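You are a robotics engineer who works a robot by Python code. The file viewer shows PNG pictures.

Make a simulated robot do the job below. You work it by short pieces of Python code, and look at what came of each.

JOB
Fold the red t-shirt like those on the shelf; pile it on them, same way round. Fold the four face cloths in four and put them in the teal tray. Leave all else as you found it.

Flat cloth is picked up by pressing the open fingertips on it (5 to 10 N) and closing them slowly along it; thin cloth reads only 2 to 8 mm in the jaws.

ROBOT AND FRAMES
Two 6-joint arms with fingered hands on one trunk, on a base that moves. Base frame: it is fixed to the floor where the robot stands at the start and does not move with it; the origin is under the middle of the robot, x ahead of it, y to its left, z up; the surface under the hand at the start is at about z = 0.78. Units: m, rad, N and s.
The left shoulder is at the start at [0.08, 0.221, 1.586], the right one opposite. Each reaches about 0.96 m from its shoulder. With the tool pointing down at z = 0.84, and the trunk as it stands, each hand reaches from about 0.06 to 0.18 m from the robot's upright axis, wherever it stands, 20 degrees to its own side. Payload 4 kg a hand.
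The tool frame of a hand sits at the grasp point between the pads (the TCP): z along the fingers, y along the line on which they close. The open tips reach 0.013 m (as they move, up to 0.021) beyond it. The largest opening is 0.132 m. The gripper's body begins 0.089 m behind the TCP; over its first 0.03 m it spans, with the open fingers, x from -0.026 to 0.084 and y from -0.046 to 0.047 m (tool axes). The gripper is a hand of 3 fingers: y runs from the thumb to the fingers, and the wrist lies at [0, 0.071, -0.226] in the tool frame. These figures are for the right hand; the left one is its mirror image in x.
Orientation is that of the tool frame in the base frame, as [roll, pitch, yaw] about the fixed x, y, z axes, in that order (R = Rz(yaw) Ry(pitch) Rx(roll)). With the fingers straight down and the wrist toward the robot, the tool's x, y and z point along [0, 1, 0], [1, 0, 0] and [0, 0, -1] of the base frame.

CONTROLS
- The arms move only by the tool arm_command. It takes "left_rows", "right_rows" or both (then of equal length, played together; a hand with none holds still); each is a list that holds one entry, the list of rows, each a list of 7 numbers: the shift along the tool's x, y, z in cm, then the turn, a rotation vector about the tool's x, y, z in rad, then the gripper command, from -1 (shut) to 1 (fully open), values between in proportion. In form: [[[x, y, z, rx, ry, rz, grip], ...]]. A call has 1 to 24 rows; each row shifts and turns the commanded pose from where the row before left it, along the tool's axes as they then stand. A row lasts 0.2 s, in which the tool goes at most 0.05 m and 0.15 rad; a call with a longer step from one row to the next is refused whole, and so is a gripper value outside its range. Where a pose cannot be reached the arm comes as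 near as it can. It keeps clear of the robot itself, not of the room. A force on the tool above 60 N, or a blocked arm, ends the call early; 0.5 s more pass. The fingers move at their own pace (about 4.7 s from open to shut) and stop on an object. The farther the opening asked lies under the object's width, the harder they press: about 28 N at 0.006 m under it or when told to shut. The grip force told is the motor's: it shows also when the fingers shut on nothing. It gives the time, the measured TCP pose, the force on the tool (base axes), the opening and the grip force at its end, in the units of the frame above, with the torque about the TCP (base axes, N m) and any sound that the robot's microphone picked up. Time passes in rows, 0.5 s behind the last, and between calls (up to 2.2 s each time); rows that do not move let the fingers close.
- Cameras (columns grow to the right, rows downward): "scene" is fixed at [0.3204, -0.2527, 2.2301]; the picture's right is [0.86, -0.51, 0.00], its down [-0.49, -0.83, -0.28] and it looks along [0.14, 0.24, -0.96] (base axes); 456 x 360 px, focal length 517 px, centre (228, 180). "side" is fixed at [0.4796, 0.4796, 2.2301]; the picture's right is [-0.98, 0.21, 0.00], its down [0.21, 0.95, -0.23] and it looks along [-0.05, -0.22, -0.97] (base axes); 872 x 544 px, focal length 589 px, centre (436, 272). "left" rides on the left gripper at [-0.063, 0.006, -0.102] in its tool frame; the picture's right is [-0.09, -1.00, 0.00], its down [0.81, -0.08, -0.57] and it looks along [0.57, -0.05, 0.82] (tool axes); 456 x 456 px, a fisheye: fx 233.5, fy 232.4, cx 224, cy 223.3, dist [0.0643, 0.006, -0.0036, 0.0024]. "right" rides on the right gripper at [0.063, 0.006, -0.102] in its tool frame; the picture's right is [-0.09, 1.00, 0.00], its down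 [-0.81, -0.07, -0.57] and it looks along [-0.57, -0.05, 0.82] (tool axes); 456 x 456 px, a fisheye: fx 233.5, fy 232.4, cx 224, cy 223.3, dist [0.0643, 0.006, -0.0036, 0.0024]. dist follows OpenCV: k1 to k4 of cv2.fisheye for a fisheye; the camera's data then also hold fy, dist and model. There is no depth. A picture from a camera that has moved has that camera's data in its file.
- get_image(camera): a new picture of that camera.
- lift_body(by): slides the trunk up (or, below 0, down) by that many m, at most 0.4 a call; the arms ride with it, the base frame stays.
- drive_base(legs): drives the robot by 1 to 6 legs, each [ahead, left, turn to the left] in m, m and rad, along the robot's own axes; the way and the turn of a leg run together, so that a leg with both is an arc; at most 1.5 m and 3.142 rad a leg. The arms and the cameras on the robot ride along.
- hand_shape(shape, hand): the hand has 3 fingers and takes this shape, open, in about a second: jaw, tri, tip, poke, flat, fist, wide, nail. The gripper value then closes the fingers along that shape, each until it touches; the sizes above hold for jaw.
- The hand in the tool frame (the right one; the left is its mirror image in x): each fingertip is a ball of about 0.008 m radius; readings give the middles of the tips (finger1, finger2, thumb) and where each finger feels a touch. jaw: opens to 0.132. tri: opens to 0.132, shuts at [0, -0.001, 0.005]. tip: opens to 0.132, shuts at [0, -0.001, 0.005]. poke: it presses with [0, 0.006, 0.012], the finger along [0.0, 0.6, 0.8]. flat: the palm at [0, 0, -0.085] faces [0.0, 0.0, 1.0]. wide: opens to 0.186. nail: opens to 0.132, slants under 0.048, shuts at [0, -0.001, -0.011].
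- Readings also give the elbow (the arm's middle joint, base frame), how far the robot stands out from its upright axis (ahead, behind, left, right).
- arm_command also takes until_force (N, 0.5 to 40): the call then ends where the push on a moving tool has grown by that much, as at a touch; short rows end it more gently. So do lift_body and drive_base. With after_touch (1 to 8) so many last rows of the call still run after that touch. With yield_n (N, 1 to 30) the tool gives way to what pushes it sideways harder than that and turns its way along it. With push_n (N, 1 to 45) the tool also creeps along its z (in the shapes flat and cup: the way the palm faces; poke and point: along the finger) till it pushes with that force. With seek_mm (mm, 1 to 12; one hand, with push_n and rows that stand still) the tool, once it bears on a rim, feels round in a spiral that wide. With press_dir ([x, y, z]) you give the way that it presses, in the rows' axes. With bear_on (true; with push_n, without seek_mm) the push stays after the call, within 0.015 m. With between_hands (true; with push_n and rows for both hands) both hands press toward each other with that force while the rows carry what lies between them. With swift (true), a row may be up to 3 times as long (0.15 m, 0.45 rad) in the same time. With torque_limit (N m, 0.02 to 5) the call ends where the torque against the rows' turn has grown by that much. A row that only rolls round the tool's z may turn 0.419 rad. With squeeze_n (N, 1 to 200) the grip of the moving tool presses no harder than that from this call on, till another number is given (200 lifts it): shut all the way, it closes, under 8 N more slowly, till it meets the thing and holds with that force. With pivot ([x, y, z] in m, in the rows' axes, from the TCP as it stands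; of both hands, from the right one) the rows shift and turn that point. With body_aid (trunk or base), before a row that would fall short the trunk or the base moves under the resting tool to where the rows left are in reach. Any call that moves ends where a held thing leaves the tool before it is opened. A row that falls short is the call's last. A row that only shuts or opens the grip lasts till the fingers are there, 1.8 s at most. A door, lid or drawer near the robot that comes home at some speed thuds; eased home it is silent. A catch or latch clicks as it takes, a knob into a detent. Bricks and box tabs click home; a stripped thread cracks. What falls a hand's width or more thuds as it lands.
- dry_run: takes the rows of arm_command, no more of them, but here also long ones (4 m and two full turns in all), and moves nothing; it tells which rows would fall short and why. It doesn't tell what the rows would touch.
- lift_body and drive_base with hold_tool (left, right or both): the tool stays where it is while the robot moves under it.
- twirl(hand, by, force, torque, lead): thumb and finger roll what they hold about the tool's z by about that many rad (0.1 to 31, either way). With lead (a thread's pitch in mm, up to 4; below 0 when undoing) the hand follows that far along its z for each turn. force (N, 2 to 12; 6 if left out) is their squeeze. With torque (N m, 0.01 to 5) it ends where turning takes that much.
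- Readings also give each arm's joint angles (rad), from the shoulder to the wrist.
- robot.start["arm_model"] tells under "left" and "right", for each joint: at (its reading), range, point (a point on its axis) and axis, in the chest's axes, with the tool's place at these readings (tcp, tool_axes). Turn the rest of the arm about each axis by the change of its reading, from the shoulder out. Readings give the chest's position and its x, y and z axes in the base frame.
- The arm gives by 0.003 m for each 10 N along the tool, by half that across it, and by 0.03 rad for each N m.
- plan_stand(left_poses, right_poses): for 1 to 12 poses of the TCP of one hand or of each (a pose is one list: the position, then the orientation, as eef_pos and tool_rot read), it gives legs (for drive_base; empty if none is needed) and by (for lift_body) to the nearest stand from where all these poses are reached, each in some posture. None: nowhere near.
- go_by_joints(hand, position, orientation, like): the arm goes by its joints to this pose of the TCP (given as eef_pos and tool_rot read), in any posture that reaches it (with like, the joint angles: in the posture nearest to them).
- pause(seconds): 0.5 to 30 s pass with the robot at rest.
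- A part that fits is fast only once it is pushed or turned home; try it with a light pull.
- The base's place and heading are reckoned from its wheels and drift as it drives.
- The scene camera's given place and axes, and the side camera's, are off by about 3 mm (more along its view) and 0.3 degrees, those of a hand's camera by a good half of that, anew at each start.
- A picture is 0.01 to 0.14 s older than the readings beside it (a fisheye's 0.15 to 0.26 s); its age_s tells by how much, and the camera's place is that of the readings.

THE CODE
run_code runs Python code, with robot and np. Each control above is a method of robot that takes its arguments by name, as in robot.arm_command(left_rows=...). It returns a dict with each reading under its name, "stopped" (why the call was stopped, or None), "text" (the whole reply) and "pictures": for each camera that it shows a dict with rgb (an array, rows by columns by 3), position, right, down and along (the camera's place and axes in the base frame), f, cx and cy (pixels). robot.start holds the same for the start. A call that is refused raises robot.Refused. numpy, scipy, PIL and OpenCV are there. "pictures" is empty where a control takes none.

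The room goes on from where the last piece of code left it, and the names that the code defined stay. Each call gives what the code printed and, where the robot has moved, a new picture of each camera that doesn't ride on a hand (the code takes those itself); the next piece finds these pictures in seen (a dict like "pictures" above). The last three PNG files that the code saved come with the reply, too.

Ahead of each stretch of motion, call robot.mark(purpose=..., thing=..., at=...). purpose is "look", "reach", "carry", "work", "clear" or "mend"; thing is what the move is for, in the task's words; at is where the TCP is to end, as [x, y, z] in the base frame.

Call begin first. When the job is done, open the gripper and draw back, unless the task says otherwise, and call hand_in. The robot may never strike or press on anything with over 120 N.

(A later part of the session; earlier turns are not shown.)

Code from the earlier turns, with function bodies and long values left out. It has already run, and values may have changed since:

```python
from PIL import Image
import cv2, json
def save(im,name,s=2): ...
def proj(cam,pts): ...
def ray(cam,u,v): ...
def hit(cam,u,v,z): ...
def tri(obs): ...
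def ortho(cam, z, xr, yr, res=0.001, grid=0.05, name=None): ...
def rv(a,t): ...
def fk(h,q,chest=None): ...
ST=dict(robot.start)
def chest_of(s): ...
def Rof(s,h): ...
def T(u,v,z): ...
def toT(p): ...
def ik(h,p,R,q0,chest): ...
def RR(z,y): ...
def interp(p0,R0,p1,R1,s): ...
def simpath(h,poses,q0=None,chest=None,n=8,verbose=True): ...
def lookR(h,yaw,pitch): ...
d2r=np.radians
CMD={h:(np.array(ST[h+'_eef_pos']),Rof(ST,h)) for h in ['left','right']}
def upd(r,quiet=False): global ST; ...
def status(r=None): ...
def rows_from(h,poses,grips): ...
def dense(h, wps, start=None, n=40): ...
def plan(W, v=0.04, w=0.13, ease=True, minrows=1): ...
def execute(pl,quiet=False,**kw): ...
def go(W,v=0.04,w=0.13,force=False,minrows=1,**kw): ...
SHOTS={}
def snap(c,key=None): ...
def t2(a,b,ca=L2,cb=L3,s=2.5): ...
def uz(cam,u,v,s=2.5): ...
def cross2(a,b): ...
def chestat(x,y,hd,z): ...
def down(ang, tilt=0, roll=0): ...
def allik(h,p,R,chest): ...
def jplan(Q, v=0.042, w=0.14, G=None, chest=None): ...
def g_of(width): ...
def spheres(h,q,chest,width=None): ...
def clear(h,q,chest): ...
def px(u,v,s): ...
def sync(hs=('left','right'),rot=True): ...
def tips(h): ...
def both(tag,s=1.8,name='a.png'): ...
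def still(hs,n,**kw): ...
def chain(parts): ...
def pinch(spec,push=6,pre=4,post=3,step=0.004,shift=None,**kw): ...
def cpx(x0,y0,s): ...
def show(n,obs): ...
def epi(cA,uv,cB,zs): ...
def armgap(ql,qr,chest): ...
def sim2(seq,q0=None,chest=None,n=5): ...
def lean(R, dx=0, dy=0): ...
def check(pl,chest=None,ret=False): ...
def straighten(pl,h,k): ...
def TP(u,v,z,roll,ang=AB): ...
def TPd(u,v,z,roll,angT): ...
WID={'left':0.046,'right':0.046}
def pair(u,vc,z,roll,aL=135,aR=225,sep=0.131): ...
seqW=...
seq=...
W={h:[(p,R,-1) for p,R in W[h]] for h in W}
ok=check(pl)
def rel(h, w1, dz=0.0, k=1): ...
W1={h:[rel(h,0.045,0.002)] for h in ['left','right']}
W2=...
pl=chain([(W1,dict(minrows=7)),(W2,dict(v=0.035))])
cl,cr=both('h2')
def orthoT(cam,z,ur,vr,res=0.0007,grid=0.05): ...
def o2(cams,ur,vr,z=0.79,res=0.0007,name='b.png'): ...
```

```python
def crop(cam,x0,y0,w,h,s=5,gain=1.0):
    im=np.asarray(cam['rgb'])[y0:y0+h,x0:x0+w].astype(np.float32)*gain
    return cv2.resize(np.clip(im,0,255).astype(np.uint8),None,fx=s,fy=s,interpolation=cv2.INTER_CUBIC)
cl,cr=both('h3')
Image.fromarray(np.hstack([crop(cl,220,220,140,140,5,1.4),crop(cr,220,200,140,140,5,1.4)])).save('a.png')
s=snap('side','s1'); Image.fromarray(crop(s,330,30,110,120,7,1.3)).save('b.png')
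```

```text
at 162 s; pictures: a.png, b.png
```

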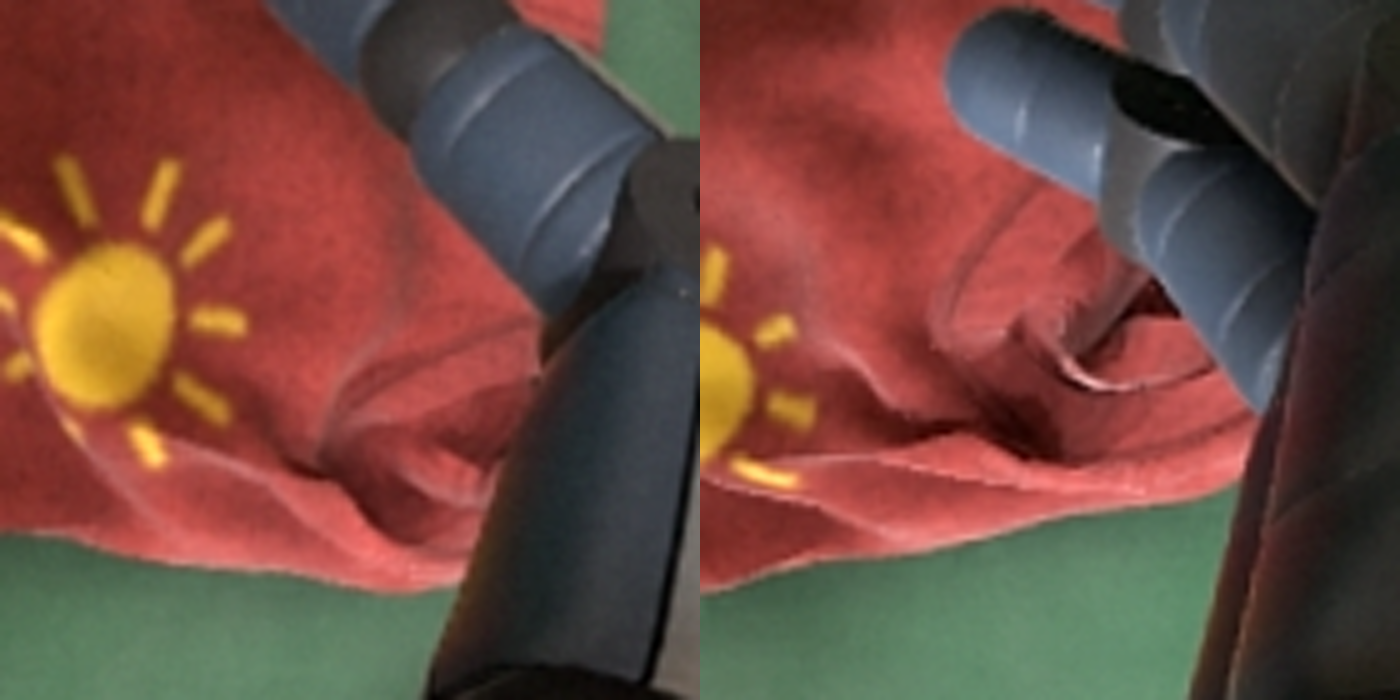

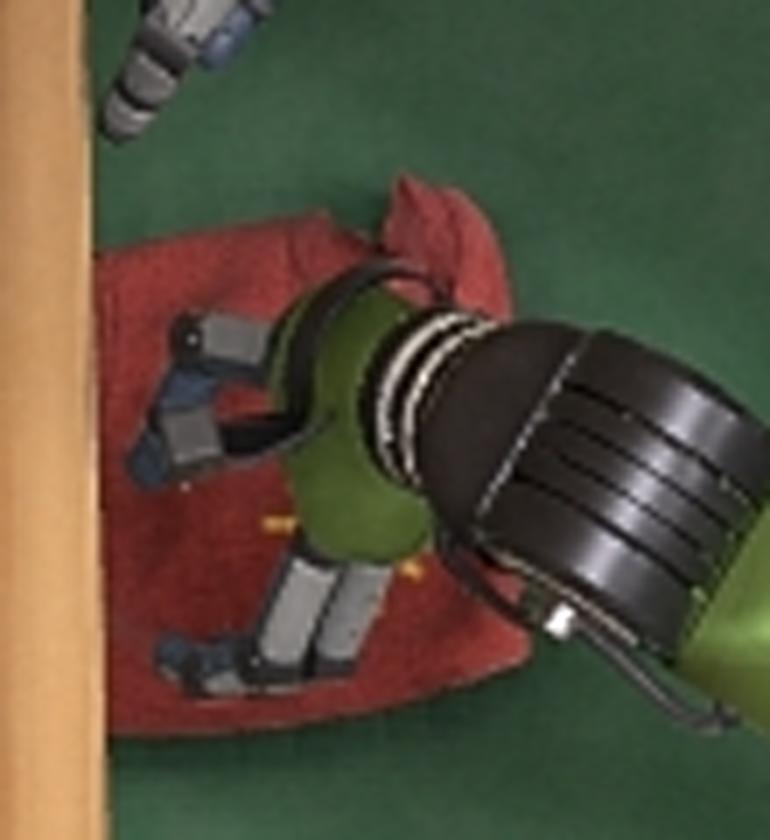

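```python
def DT(ang,du=0,dv=0):
    # hand with T-frame heading ang, wrist leaned by du toward +u and dv toward +v
    Rz=rv([0,0,1],d2r(-8.6)); return Rz@lean(down(ang),du,dv)
W={'left':[(T(0.47,-0.345,0.885),DT(100,-12,10),g_of(0.07))],
   'right':[(T(0.66,-0.365,0.875),DT(285,-12,-22),g_of(0.05))]}
WID['left']=0.07
pl=plan(W,v=0.035); print(check(pl))
W={'left':[(T(0.47,-0.345,0.885),DT(100,-12,10),g_of(0.07))],
   'right':[(T(0.66,-0.365,0.875),DT(270,-12,-22),g_of(0.05))]}
pl=plan(W,v=0.035); print(check(pl))
```

```text
check left 8 rows err 0.0000 marg 0.48 jump 0.06 (0.072, 'cam', 'shelf1') [-0.76  0.21  1.78  0.43 -1.18  2.42] max row 2.8 cm 0.070
check right 8 rows err 0.0000 marg 0.07 jump 0.16 (0.016, 'wrist', 'shelf1') [ 0.26  0.52  1.23  1.07 -1.94  1.22] max row 1.8 cm 0.115
  arm gap (0.035, 'fing', 'elbow')
True
check left 7 rows err 0.0000 marg 0.49 jump 0.07 (0.073, 'cam', 'shelf1') [-0.76  0.21  1.78  0.43 -1.18  2.42] max row 3.3 cm 0.081
check right 7 rows err 0.0000 marg 0.22 jump 0.17 (0.019, 'wrist', 'shelf1') [ 0.27  0.46  1.3   1.12 -1.79  1.45] max row 2.1 cm 0.101
  arm gap (0.037, 'fing', 'elbow')
True
at 162 s; pictures: none, as the robot has not moved
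```

```python
robot.mark(purpose='mend',thing='red t-shirt',at=[float(x) for x in W['left'][-1][0]])
execute(pl)
cl,cr=both('h4')
o2([cl,cr],(0.38,0.78),(-0.48,-0.14),res=0.0005)
```

```text
t=164.5 stopped=None chest z 1.341
  left [ 0.4118 -0.4093  0.8829] T [ 0.468 -0.343  0.883] dcmd [-1.3  2.1 -2.1] drot 0.005 F [-0.7, -1.1, -1.5] w 0.0688 gf 0.2 (0.086, 'wrist', 'shelf1')
  right [ 0.5975 -0.4596  0.8734] T [ 0.66  -0.365  0.873] dcmd [-0.5 -0.  -1.6] drot 0.002 F [1.7, 0.0, 1.0] w 0.049 gf 0.0 (0.027, 'wrist', 'shelf1')
at 164 s; pictures: scene, side, a.png, b.png
```

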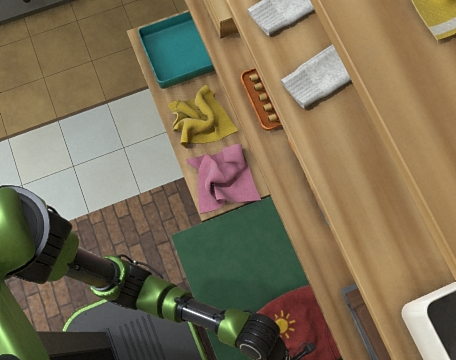

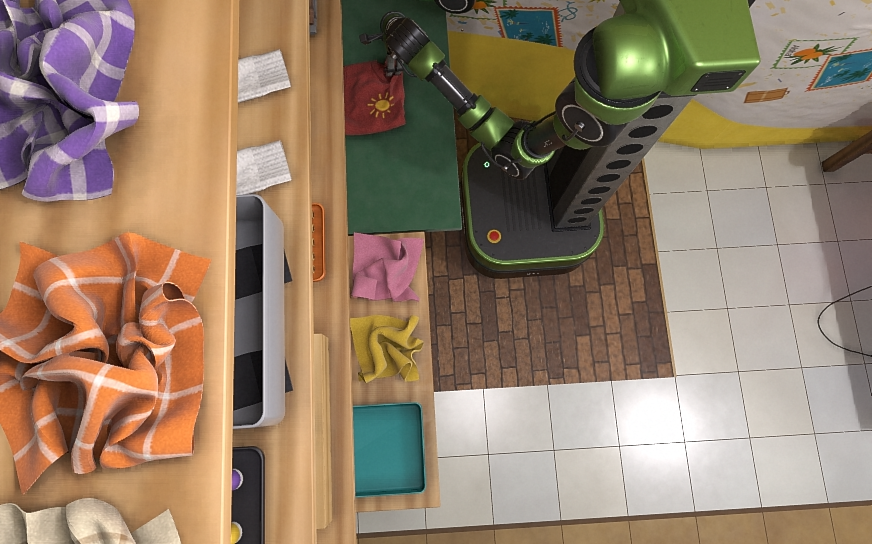

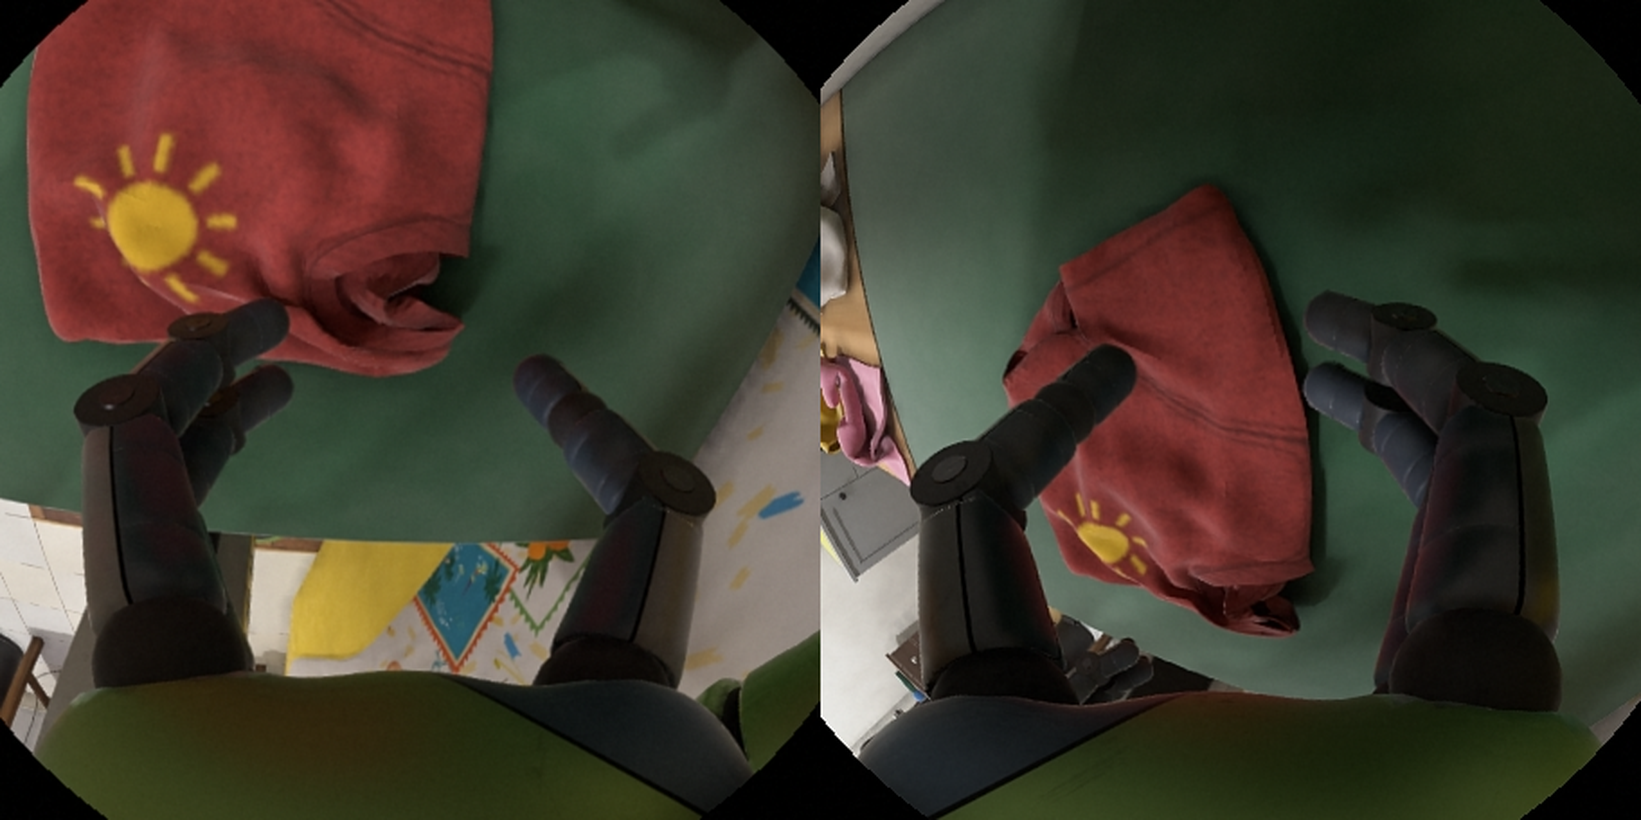

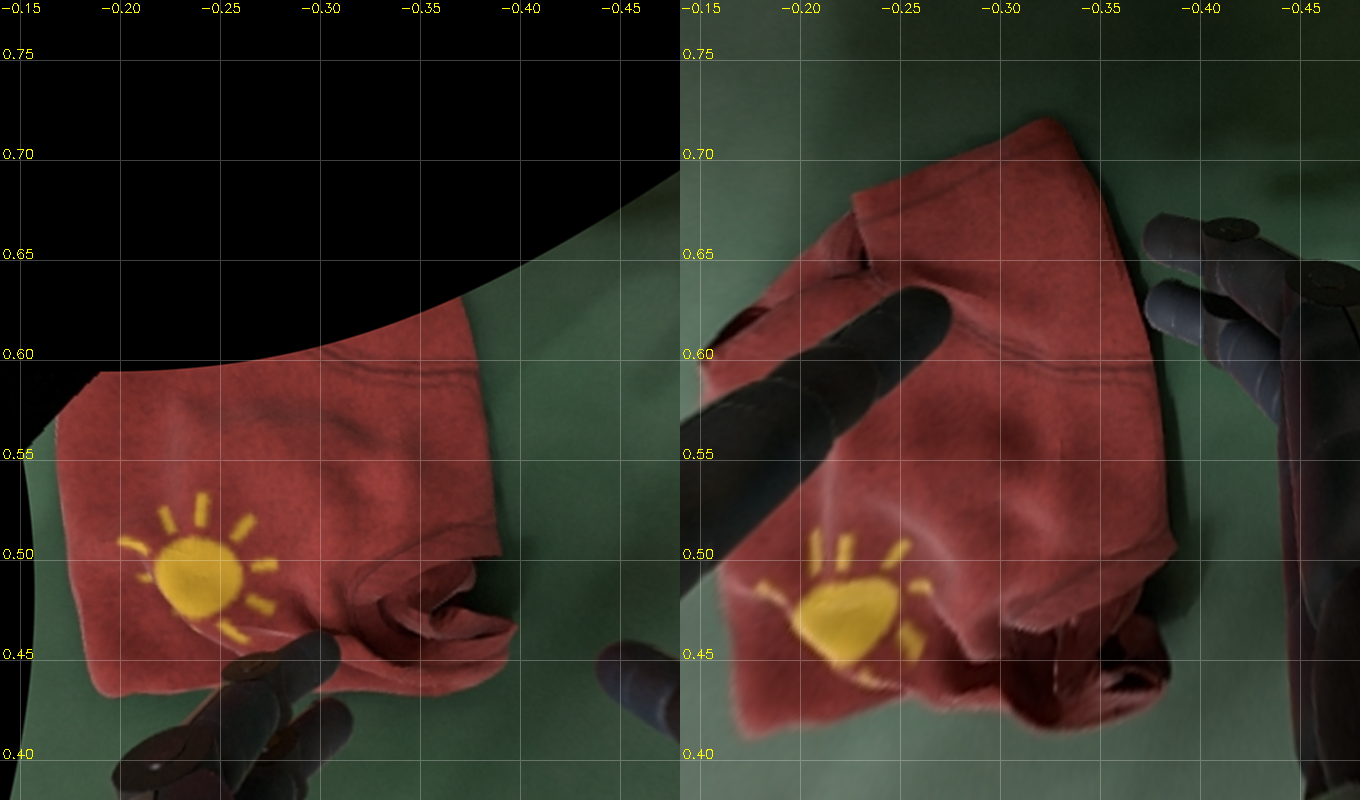

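```python
def t2(pl_,pr_,cl=None,cr=None):
    cl=cl or globals()['cl']; cr=cr or globals()['cr']
    r=tri([(cl,*px(pl_[0],pl_[1],1.8)),(cr,*px(pr_[0]-820.8,pr_[1],1.8))]); return r
try:
    for n,a,b in [('near tip',(465,325),(1298,628)),('far tip',(470,255),(1313,572)),('sun',(152,222),(1105,543)),('shoulder',(492,70),(1308,440))]:
        r=t2(a,b); print(n,r, toT(r[0]) if isinstance(r,tuple) else toT(r))
except Exception as e: print('err',e)
Image.fromarray(np.hstack([crop(cl,150,100,130,130,6,1.5),crop(cr,170,270,130,130,6,2.0)])).save('a.png')
```

```text
near tip (array([ 0.40949594, -0.45441233,  0.81221291]), [array([-1.2, -0.9]), array([0.7, 0.9])]) [ 0.47284242 -0.38806897  0.81221291]
far tip (array([ 0.44075695, -0.46060322,  0.7913966 ]), [array([-1.4, -1.2]), array([1. , 1.1])]) [ 0.50467771 -0.38951563  0.7913966 ]
sun (array([ 0.45328468, -0.31692182,  0.8099611 ]), [array([-1.1, -0.7]), array([0.7, 0.3])]) [ 0.49557913 -0.24557639  0.8099611 ]
shoulder (array([ 0.53367641, -0.46271512,  0.79055943]), [array([-1.3, -1.2]), array([1.3, 1. ])]) [ 0.59686822 -0.37770904  0.79055943]
at 164 s; pictures: a.png
```

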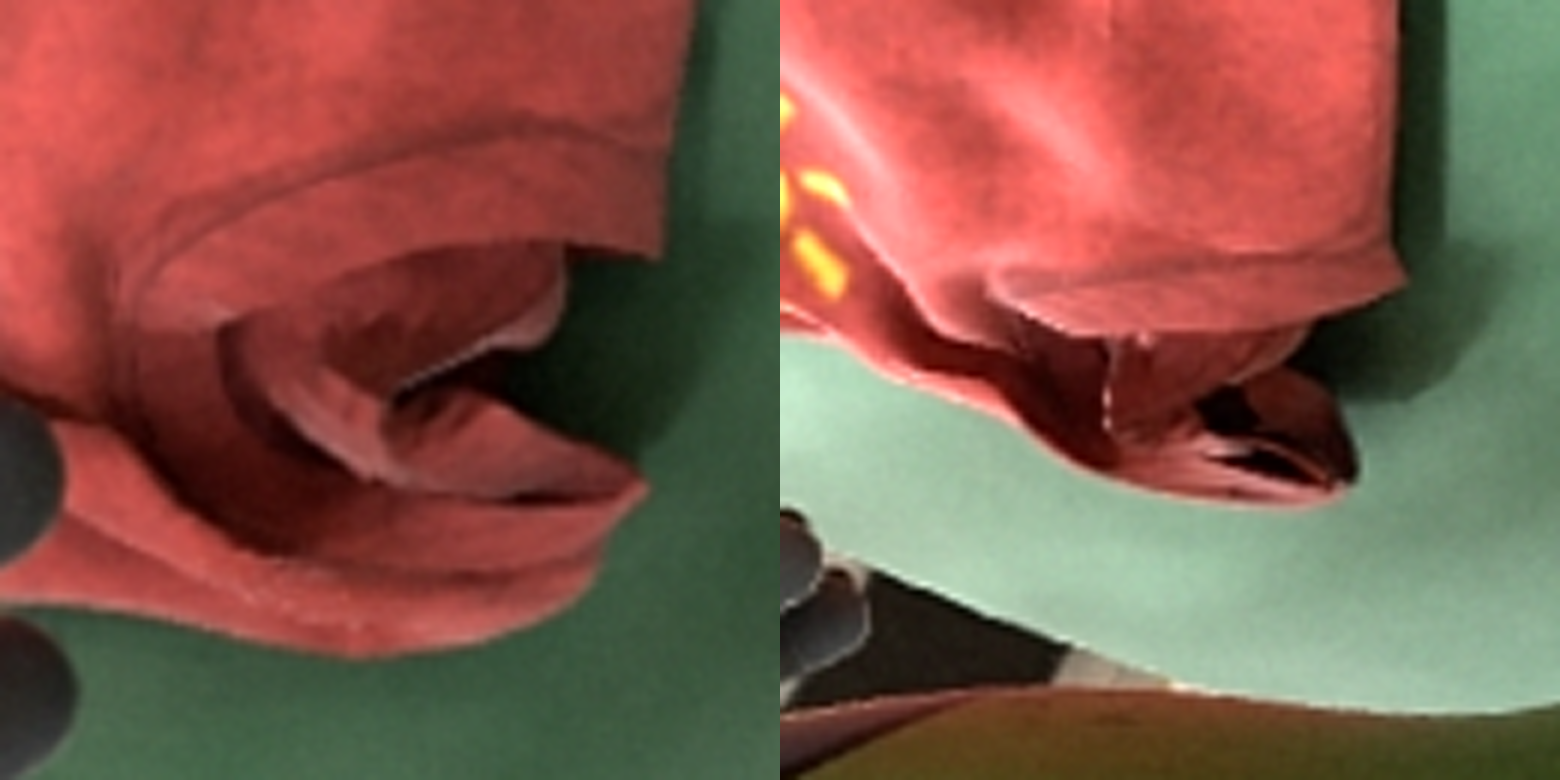

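```python
acc=np.mean([np.asarray(snap('right','tmp')['rgb']).astype(np.float32) for i in range(4)],0)
c4=dict(cr); c4['rgb']=acc
Image.fromarray(np.hstack([crop(c4,100,85,200,200,5,2.6),crop(SHOTS['Rh3'],180,70,125,200,5,1.8)])).save('a.png')
```

```text
at 164 s; pictures: a.png
```

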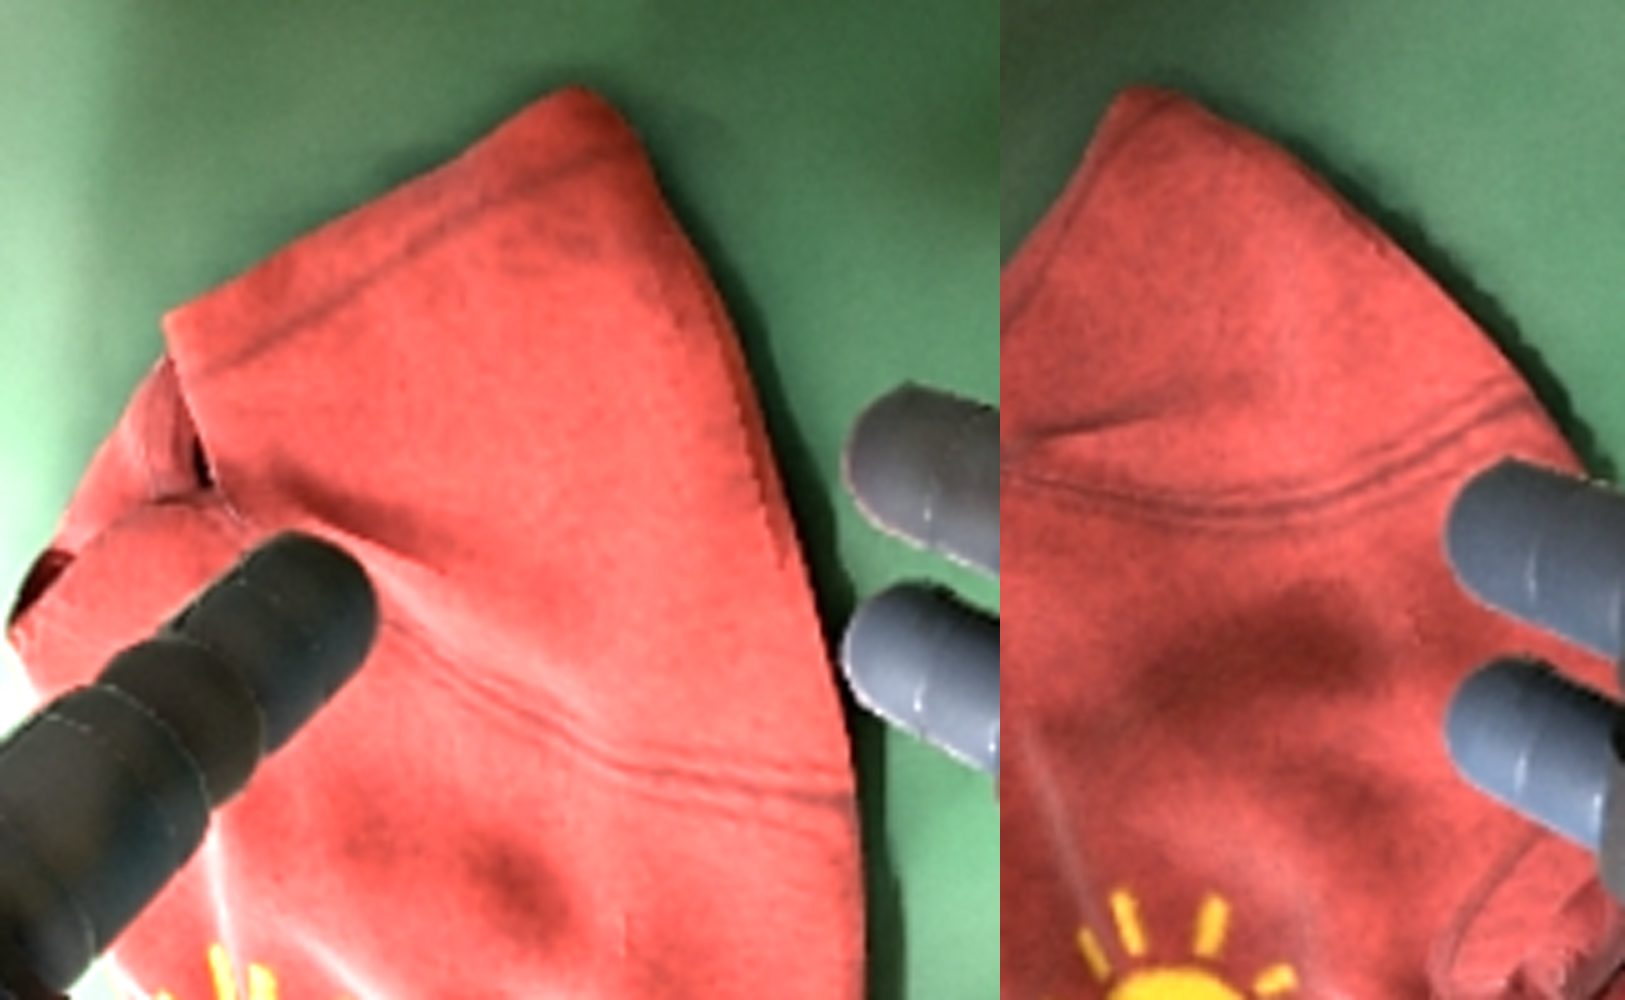

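```python
print(list(SHOTS.keys()))
ks=[k for k in SHOTS if k[0] in 'LR'][:12]
ims=[orthoT(SHOTS[k],0.785,(0.3,0.9),(-0.55,0.15),res=0.002,grid=0.1) for k in ks]
for im,k in zip(ims,ks): cv2.putText(im,k,(150,290),cv2.FONT_HERSHEY_SIMPLEX,0.6,(255,255,255),2)
while len(ims)%4: ims.append(ims[0]*0)
Image.fromarray(np.vstack([np.hstack(ims[i:i+4]) for i in range(0,len(ims),4)])).save('a.png')
```

```text
['L1', 'L2', 'L3', 'side', 'scene', 'R0', 'L4', 'R4', 'L5', 'R5', 'L6', 'R6', 'L7', 'R7', 'L8', 'R8', 'L9', 'R9', 'L10', 'R10', 'L11', 'R11', 'L12', 'R12', 'L13', 'R13', 'L14', 'R14', 'L15', 'R15', 'L16', 'R16', 'L17', 'R17', 'L18', 'R18', 'L19', 'R19', 'L20', 'R20', 'L21', 'R21', 'L22', 'R22', 'L23', 'R23', 'L24', 'R24', 'L25', 'R25', 'L26', 'R26', 'L27', 'R27', 'L28', 'R28', 'L29', 'R29', 'L30', 'R30', 'L31', 'R31', 'L32', 'R32', 'L33', 'R33', 'L34', 'R34', 'L35', 'R35', 'L36', 'R36', 'L37', 'R37', 'L38', 'R38', 'L39', 'R39', 'L40', 'R40', 'L41', 'R41', 'L42', 'R42', 'L43', 'R43', 'L44', 'R44', 'Lh0', 'Rh0', 's0', 'c0', 'Lh1', 'Rh1', 'Lh2', 'Rh2', 'Lh3', 'Rh3', 's1', 'Lh4', 'Rh4', 'tmp']
at 164 s; pictures: a.png
```

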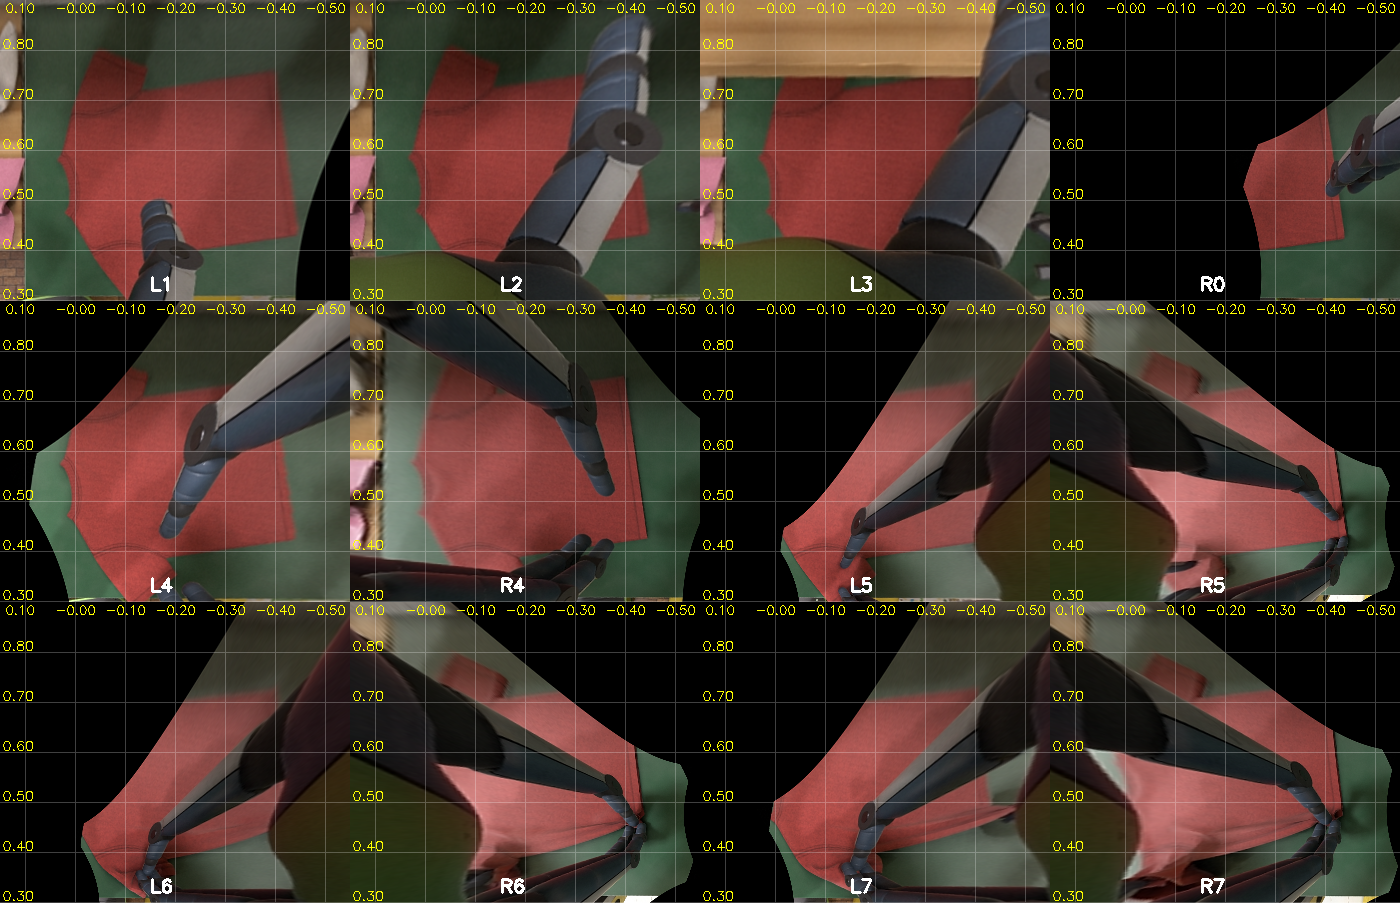

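```python
Lp=(T(0.458,-0.380,0.803),DT(126,-6,4)); Rp=(T(0.686,-0.332,0.806),DT(285,-4,-8))
seq=[{'left':(T(0.458,-0.380,0.85),DT(126,-6,4)),'right':(T(0.686,-0.332,0.84),DT(285,-6,-10))},
 {'left':Lp,'right':Rp},
 {'left':(T(0.455,-0.33,0.87),DT(122,-10,8)),'right':(T(0.70,-0.29,0.85),DT(280,-14,-20))},
 {'left':(T(0.45,-0.17,0.91),DT(115,-12,10)),'right':(T(0.72,-0.19,0.875),DT(274,-20,-28))},
 {'left':(T(0.45,-0.03,0.87),DT(112,-12,10)),'right':(T(0.728,-0.11,0.85),DT(270,-15,-28))},
 {'left':(T(0.45,0.03,0.805),DT(110,-12,10)),'right':(T(0.73,-0.07,0.805),DT(268,-12,-25))}]
WID['left']=0.06;WID['right']=0.04
q=sim2(seq)
```

```text
err 0.0129 marg 0.00 jump 0.13 (0.027, 'wrist', 'shelf1', 'right') (-0.031, 'wrist', 'elbow') [-0.88  0.29  1.6   0.06 -1.08  3.  ] [ 0.12  0.61  1.06  0.85 -1.81  1.29]
err 0.0125 marg 0.00 jump 0.03 (0.036, 'wrist', 'shelf1', 'right') (-0.029, 'wrist', 'elbow') [-0.88  0.27  1.49  0.07 -0.95  3.  ] [ 0.11  0.64  0.92  0.8  -1.75  1.24]
err 0.0047 marg 0.00 jump 0.08 (0.045, 'wrist', 'shelf1', 'right') (-0.014, 'palm', 'elbow') [-0.82  0.14  1.83  0.13 -1.07  2.89] [ 0.11  0.55  1.11  1.04 -1.69  1.26]
err 0.0000 marg 0.19 jump 0.09 (0.046, 'wrist', 'shelf1', 'right') (0.023, 'palm', 'elbow') [-0.45 -0.09  2.21  0.51 -1.31  2.46] [-0.02  0.55  1.11  1.18 -1.49  1.29]
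err 0.0000 marg 0.34 jump 0.10 (0.053, 'wrist', 'shelf1', 'right') (0.107, 'fing', 'elbow') [ 0.02 -0.2   2.19  0.82 -1.49  2.01] [-0.15  0.65  0.87  1.2  -1.3   1.34]
err 0.0000 marg 0.41 jump 0.11 (0.065, 'elbow', 'shelf1', 'right') (0.198, 'fing', 'elbow') [ 0.22 -0.21  2.01  0.91 -1.53  1.71] [-0.23  0.8   0.49  1.23 -1.13  1.23]
at 164 s; pictures: none, as the robot has not moved
```

```python
ch=chest_of(ST); qL0=np.array(ST['left_joint angles']); qR0=np.array(ST['right_joint angles'])
Ls=[];Rs=[]
for a in [105,115,125]:
  for du in [-20,-10,0,10]:
    for dv in [10,20,30]:
      q,e,m=ik('left',Lp[0],DT(a,du,dv),qL0,ch)
      if e<0.001 and m>0.05: Ls.append(((a,du,dv),q,m))
for a in [275,285]:
  for du in [-10,0,10]:
    for dv in [-15,-25,-35]:
      q,e,m=ik('right',Rp[0],DT(a,du,dv),qR0,ch)
      if e<0.001 and m>0.05 and clear('right',q,ch)[0]>0.015: Rs.append(((a,du,dv),q,m))
res=[]
for l in Ls:
  for r in Rs:
    g=armgap(l[1],r[1],ch); res.append((round(g[0],3),l[0],round(l[2],2),r[0],round(r[2],2)))
res=[r for r in res if r[0]>0.02]
res.sort(key=lambda r:np.hypot(*r[1][1:])+np.hypot(*r[3][1:])-0.5*r[1][0])
for r in res[:25]: print(r)
```

```text
(0.025, (115, -10, 10), np.float64(0.27), (285, 0, -15), np.float64(0.24))
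(0.038, (125, 0, 20), np.float64(0.12), (275, 0, -15), np.float64(0.32))
(0.046, (125, 0, 20), np.float64(0.12), (285, 0, -15), np.float64(0.24))
(0.043, (125, -10, 20), np.float64(0.15), (275, 0, -15), np.float64(0.32))
(0.051, (125, -10, 20), np.float64(0.15), (285, 0, -15), np.float64(0.24))
(0.038, (125, 10, 20), np.float64(0.09), (275, 0, -15), np.float64(0.32))
(0.043, (125, 10, 20), np.float64(0.09), (285, 0, -15), np.float64(0.24))
(0.024, (125, 0, 20), np.float64(0.12), (275, -10, -15), np.float64(0.36))
(0.026, (125, 0, 20), np.float64(0.12), (285, -10, -15), np.float64(0.27))
(0.025, (105, -10, 10), np.float64(0.51), (285, 0, -15), np.float64(0.24))
(0.032, (115, 0, 10), np.float64(0.26), (275, 0, -25), np.float64(0.3))
(0.045, (115, 0, 10), np.float64(0.26), (285, 0, -25), np.float64(0.24))
(0.039, (115, 0, 20), np.float64(0.39), (275, 0, -15), np.float64(0.32))
(0.048, (115, 0, 20), np.float64(0.39), (285, 0, -15), np.float64(0.24))
(0.024, (125, -10, 20), np.float64(0.15), (275, -10, -15), np.float64(0.36))
(0.028, (125, -10, 20), np.float64(0.15), (285, -10, -15), np.float64(0.27))
(0.03, (125, 10, 20), np.float64(0.09), (275, -10, -15), np.float64(0.36))
(0.031, (125, 10, 20), np.float64(0.09), (285, -10, -15), np.float64(0.27))
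(0.023, (115, -20, 10), np.float64(0.25), (275, 0, -15), np.float64(0.32))
(0.035, (115, -20, 10), np.float64(0.25), (285, 0, -15), np.float64(0.24))
(0.045, (115, -10, 20), np.float64(0.45), (275, 0, -15), np.float64(0.32))
(0.053, (115, -10, 20), np.float64(0.45), (285, 0, -15), np.float64(0.24))
(0.04, (115, 10, 20), np.float64(0.34), (275, 0, -15), np.float64(0.32))
(0.045, (115, 10, 20), np.float64(0.34), (285, 0, -15), np.float64(0.24))
(0.026, (115, 0, 20), np.float64(0.39), (275, -10, -15), np.float64(0.36))
at 164 s; pictures: none, as the robot has not moved
```

```python
Lp=(T(0.457,-0.379,0.811),DT(124,-9,19)); Rp=(T(0.686,-0.332,0.806),DT(285,0,-8))
seq=[{'left':(T(0.457,-0.376,0.85),DT(122,-9,19)),'right':(T(0.686,-0.335,0.838),DT(283,-2,-14))},
 {'left':Lp,'right':Rp},
 {'left':(T(0.455,-0.33,0.87),DT(120,-10,19)),'right':(T(0.70,-0.29,0.85),DT(280,-8,-22))},
 {'left':(T(0.45,-0.17,0.91),DT(115,-12,14)),'right':(T(0.72,-0.19,0.875),DT(274,-20,-28))},
 {'left':(T(0.45,-0.03,0.87),DT(112,-12,10)),'right':(T(0.728,-0.11,0.85),DT(270,-18,-26))},
 {'left':(T(0.45,0.03,0.805),DT(110,-12,6)),'right':(T(0.73,-0.07,0.805),DT(268,-16,-20))}]
q=sim2(seq)
```

```text
err 0.0000 marg 0.16 jump 0.10 (0.029, 'wrist', 'shelf1', 'right') (0.017, 'palm', 'elbow') [-0.82  0.15  1.71  0.31 -0.83  2.84] [ 0.15  0.66  0.93  0.92 -1.82  1.31]
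err 0.0000 marg 0.15 jump 0.03 (0.044, 'wrist', 'shelf1', 'right') (0.02, 'wrist', 'elbow') [-0.83  0.14  1.6   0.3  -0.72  2.86] [ 0.1   0.7   0.8   0.8  -1.76  1.26]
err 0.0000 marg 0.17 jump 0.06 (0.048, 'wrist', 'shelf1', 'right') (0.029, 'wrist', 'elbow') [-0.74  0.07  1.86  0.39 -0.92  2.73] [ 0.12  0.63  0.98  1.06 -1.72  1.29]
err 0.0000 marg 0.33 jump 0.08 (0.047, 'wrist', 'shelf1', 'right') (0.037, 'fing', 'elbow') [-0.4  -0.11  2.21  0.61 -1.27  2.41] [-0.02  0.55  1.11  1.18 -1.49  1.29]
err 0.0000 marg 0.35 jump 0.09 (0.052, 'wrist', 'shelf1', 'right') (0.109, 'fing', 'elbow') [ 0.02 -0.2   2.19  0.82 -1.49  2.01] [-0.16  0.61  0.94  1.16 -1.28  1.34]
err 0.0000 marg 0.40 jump 0.06 (0.073, 'wrist', 'shelf1', 'right') (0.192, 'fing', 'elbow') [ 0.17 -0.22  2.04  0.83 -1.5   1.74] [-0.26  0.7   0.7   1.1  -1.09  1.33]
at 164 s; pictures: none, as the robot has not moved
```

```python
Rp=(T(0.686,-0.332,0.806),DT(285,0,-11))
W={'left':[(T(0.457,-0.376,0.85),DT(121,-9,19),g_of(0.06)),(*Lp,g_of(0.06))],
   'right':[(T(0.686,-0.335,0.838),DT(283,-2,-16),g_of(0.042)),(*Rp,g_of(0.04))]}
robot.mark(purpose='mend',thing='red t-shirt',at=[float(x) for x in Lp[0]])
go(W,v=0.025,w=0.1)
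for h in ['left','right']: print(h,np.round([toT(p) for p in tips(h)],3))
cl,cr=both('h5')
```

```text
check left 7 rows err 0.0000 marg 0.15 jump 0.10 (0.087, 'wrist', 'shelf1') [-0.83  0.14  1.6   0.3  -0.72  2.86] max row 2.4 cm 0.095
check right 7 rows err 0.0000 marg 0.18 jump 0.11 (0.029, 'wrist', 'shelf1') [ 0.12  0.71  0.77  0.84 -1.76  1.23] max row 2.0 cm 0.059
  arm gap (0.019, 'palm', 'elbow')
t=166.5 stopped=None chest z 1.341
  left [ 0.3944 -0.4397  0.8114] T [ 0.456 -0.376  0.811] dcmd [-0.8  3.4  0.4] drot 0.008 F [-1.9, 1.0, 5.7] w 0.0598 gf 0.0 (0.096, 'palm', 'table')
  right [ 0.6278 -0.43    0.8047] T [ 0.685 -0.331  0.805] dcmd [-0.8  0.8 -1.3] drot 0.004 F [0.8, -0.6, 0.8] w 0.0389 gf 0.1 (0.067, 'wrist', 'shelf1')
left [[ 0.448 -0.341  0.793]
 [ 0.426 -0.354  0.794]
 [ 0.476 -0.407  0.821]]
right [[ 0.704 -0.354  0.794]
 [ 0.681 -0.36   0.793]
 [ 0.678 -0.302  0.805]]
at 166 s; pictures: scene, side, a.png
```

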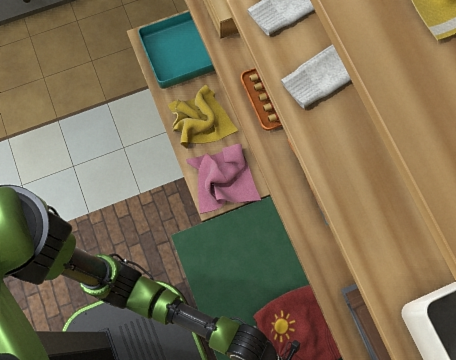

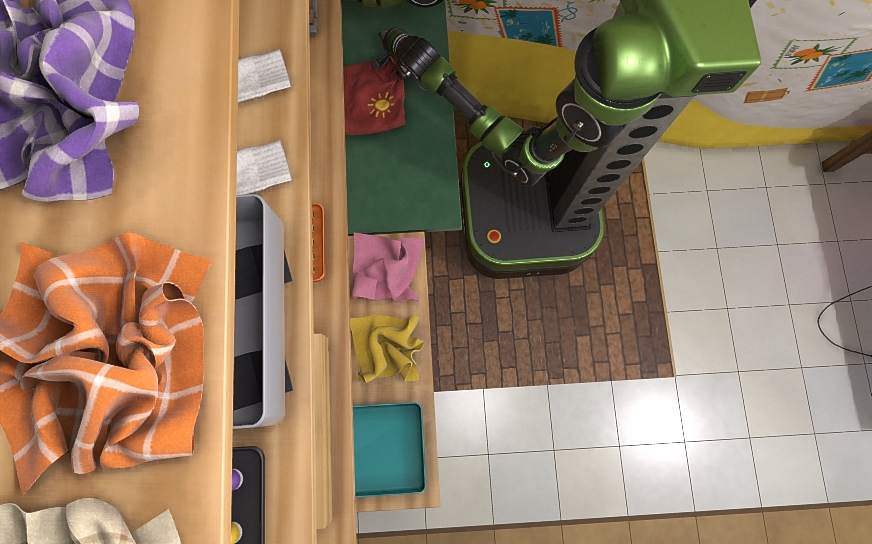

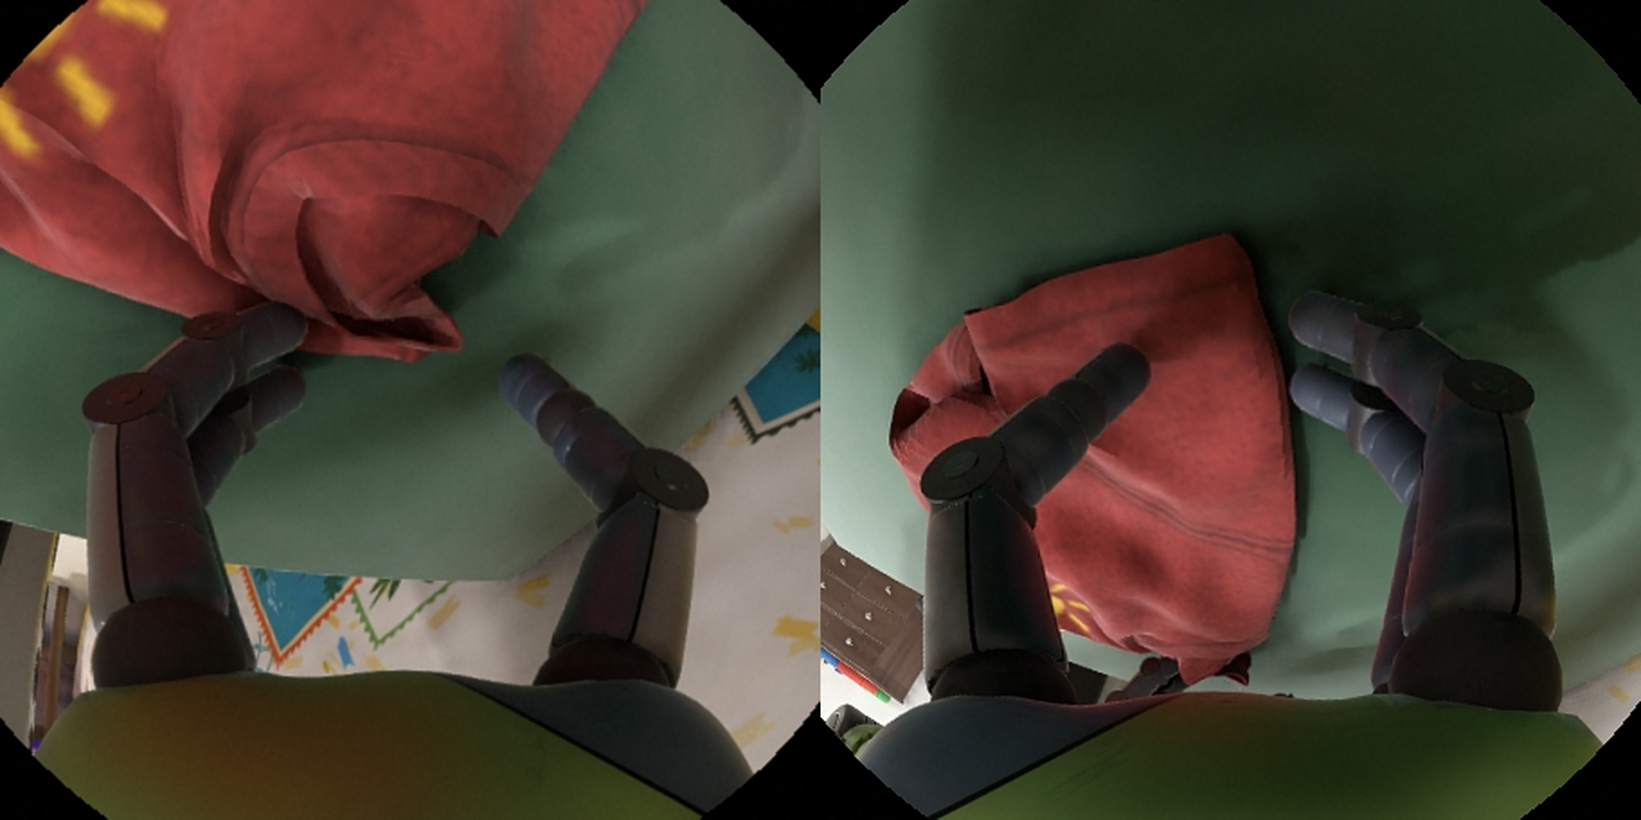

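```python
p,R=CMD['left']
W={'left':[(p-R[:,0]*0.005+np.array([0,0,0.001]),R,g_of(0.045)),(p-R[:,0]*0.007+np.array([0,0,-0.005]),R,-1)]}
pl=chain([({'left':[W['left'][0]]},dict(minrows=3)),({'left':[W['left'][1]]},dict(minrows=10)),({'left':[W['left'][1]]},dict(minrows=3))])
execute(pl); WID['left']=0.01
pinch({'right':-1},push=6,pre=5)
cl,cr=both('h6')
```

```text
t=172.3 stopped=None chest z 1.341
  left [ 0.4004 -0.4381  0.8029] T [ 0.461 -0.373  0.803] dcmd [-1.2  2.2 -2.7] drot 0.006 F [-1.6, -1.1, -0.6] w 0.0 gf 28.3 (0.087, 'palm', 'table')
  right [ 0.6285 -0.4309  0.8046] T [ 0.686 -0.332  0.805] dcmd [-0.1 -0.1 -1.4] drot 0.006 F [0.6, -0.2, 1.0] w 0.0389 gf 0.0 (0.067, 'wrist', 'shelf1')
t=176.3 stopped=None chest z 1.341
  left [ 0.4001 -0.4383  0.8033] T [ 0.461 -0.374  0.803] dcmd [-1.5  2.  -2.3] drot 0.006 F [-1.3, -0.9, -0.8] w 0.0 gf 28.6 (0.087, 'palm', 'table')
  right [ 0.627  -0.4109  0.7944] T [ 0.681 -0.313  0.794] dcmd [0. 0. 0.] drot 0.005 F [1.1, -2.3, 4.6] w 0.009 gf 27.9 (0.075, 'fore', 'shelf1')
right [[0.0119, 0.0064, 0.0021], [-0.012, 0.0052, 0.0014], [-0.0001, -0.005, -0.0002]]
at 176 s; pictures: scene, side, a.png
```

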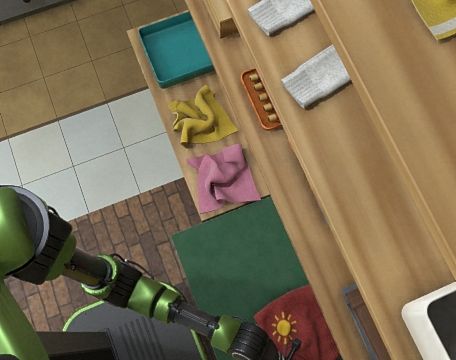

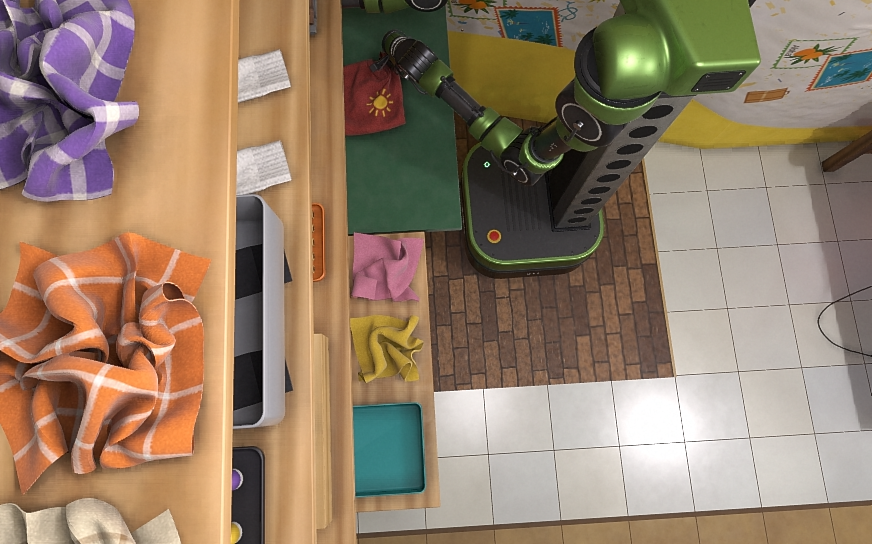

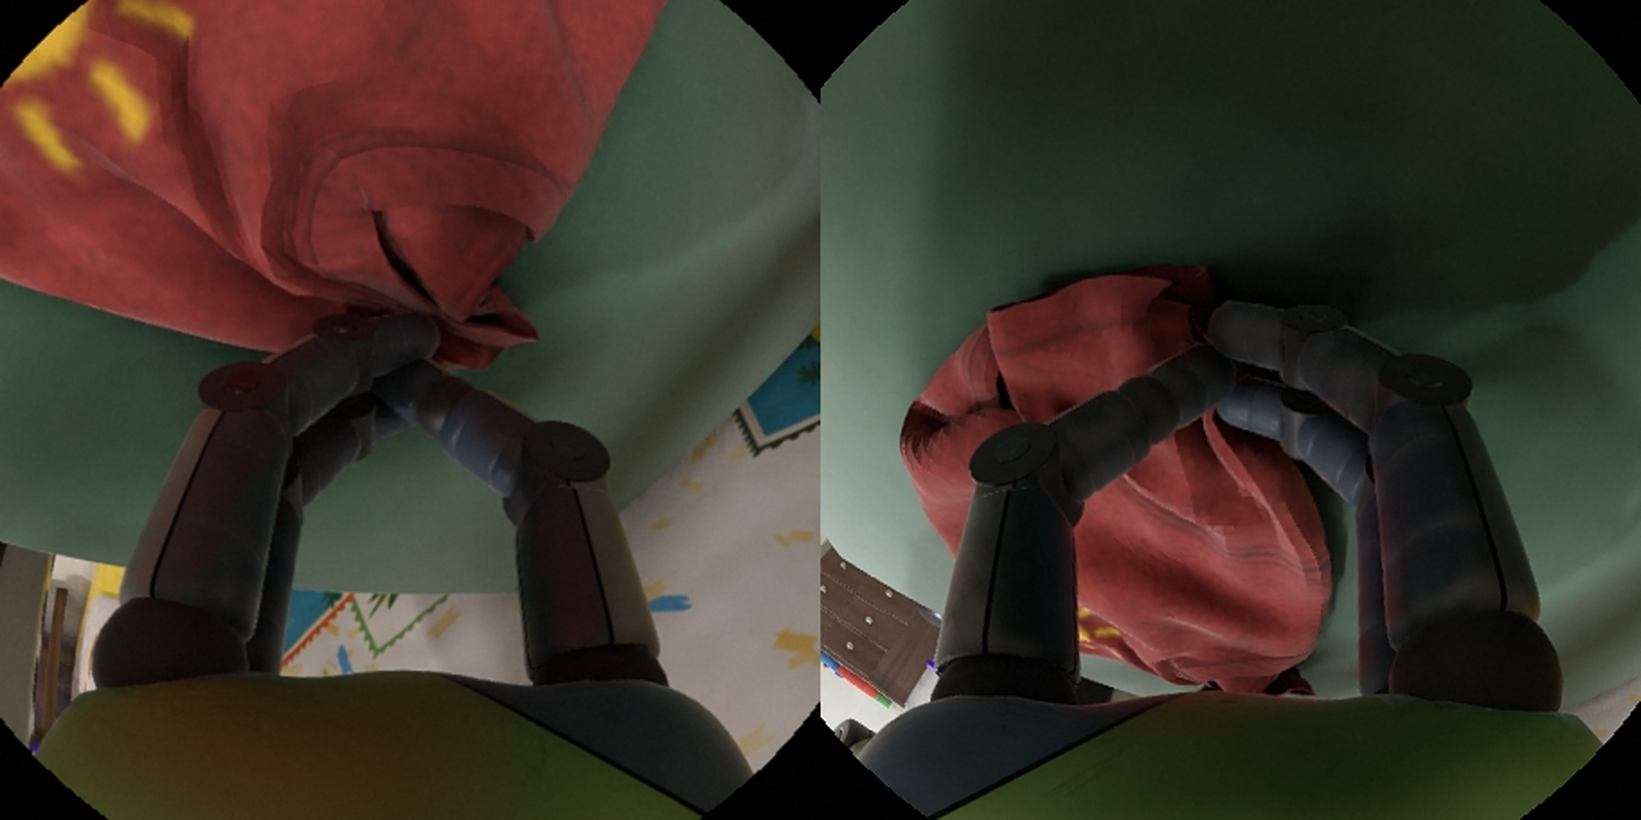

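```python
for z in [0.785,0.795,0.805]:
    print(z,[np.round(toT(hit(cl,*px(a,b,1.8),z)),3) for a,b in [(537,340),(500,285),(490,365),(535,240)]])
pr=toT(CMD['right'][0])
seq=[{'left':(T(0.462,-0.380,0.83),DT(112,-8,2)),'right':(T(pr[0],pr[1],0.805),DT(283,2,-27))}]
q=sim2(seq)
seq=[{'left':(T(0.462,-0.380,0.80),DT(112,-8,0)),'right':(T(pr[0],pr[1],0.805),DT(283,2,-27))}]
q=sim2(seq,q)
```

```text
0.785 [array([ 0.491, -0.429,  0.785]), array([ 0.498, -0.397,  0.785]), array([ 0.473, -0.418,  0.785]), array([ 0.517, -0.396,  0.785])]
0.795 [array([ 0.492, -0.417,  0.795]), array([ 0.498, -0.388,  0.795]), array([ 0.475, -0.407,  0.795]), array([ 0.515, -0.388,  0.795])]
0.805 [array([ 0.492, -0.406,  0.805]), array([ 0.498, -0.38 ,  0.805]), array([ 0.477, -0.397,  0.805]), array([ 0.514, -0.379,  0.805])]
err 0.0000 marg 0.18 jump 0.12 (0.054, 'elbow', 'shelf1', 'right') (0.007, 'palm', 'elbow') [-0.88  0.3   1.54  0.16 -1.06  2.76] [ 0.18  0.83  0.44  1.08 -1.74  1.07]
err 0.0000 marg 0.24 jump 0.02 (0.054, 'elbow', 'shelf1', 'right') (0.009, 'wrist', 'elbow') [-0.89  0.31  1.45  0.13 -1.    2.76] [ 0.18  0.83  0.44  1.08 -1.74  1.07]
at 176 s; pictures: none, as the robot has not moved
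```

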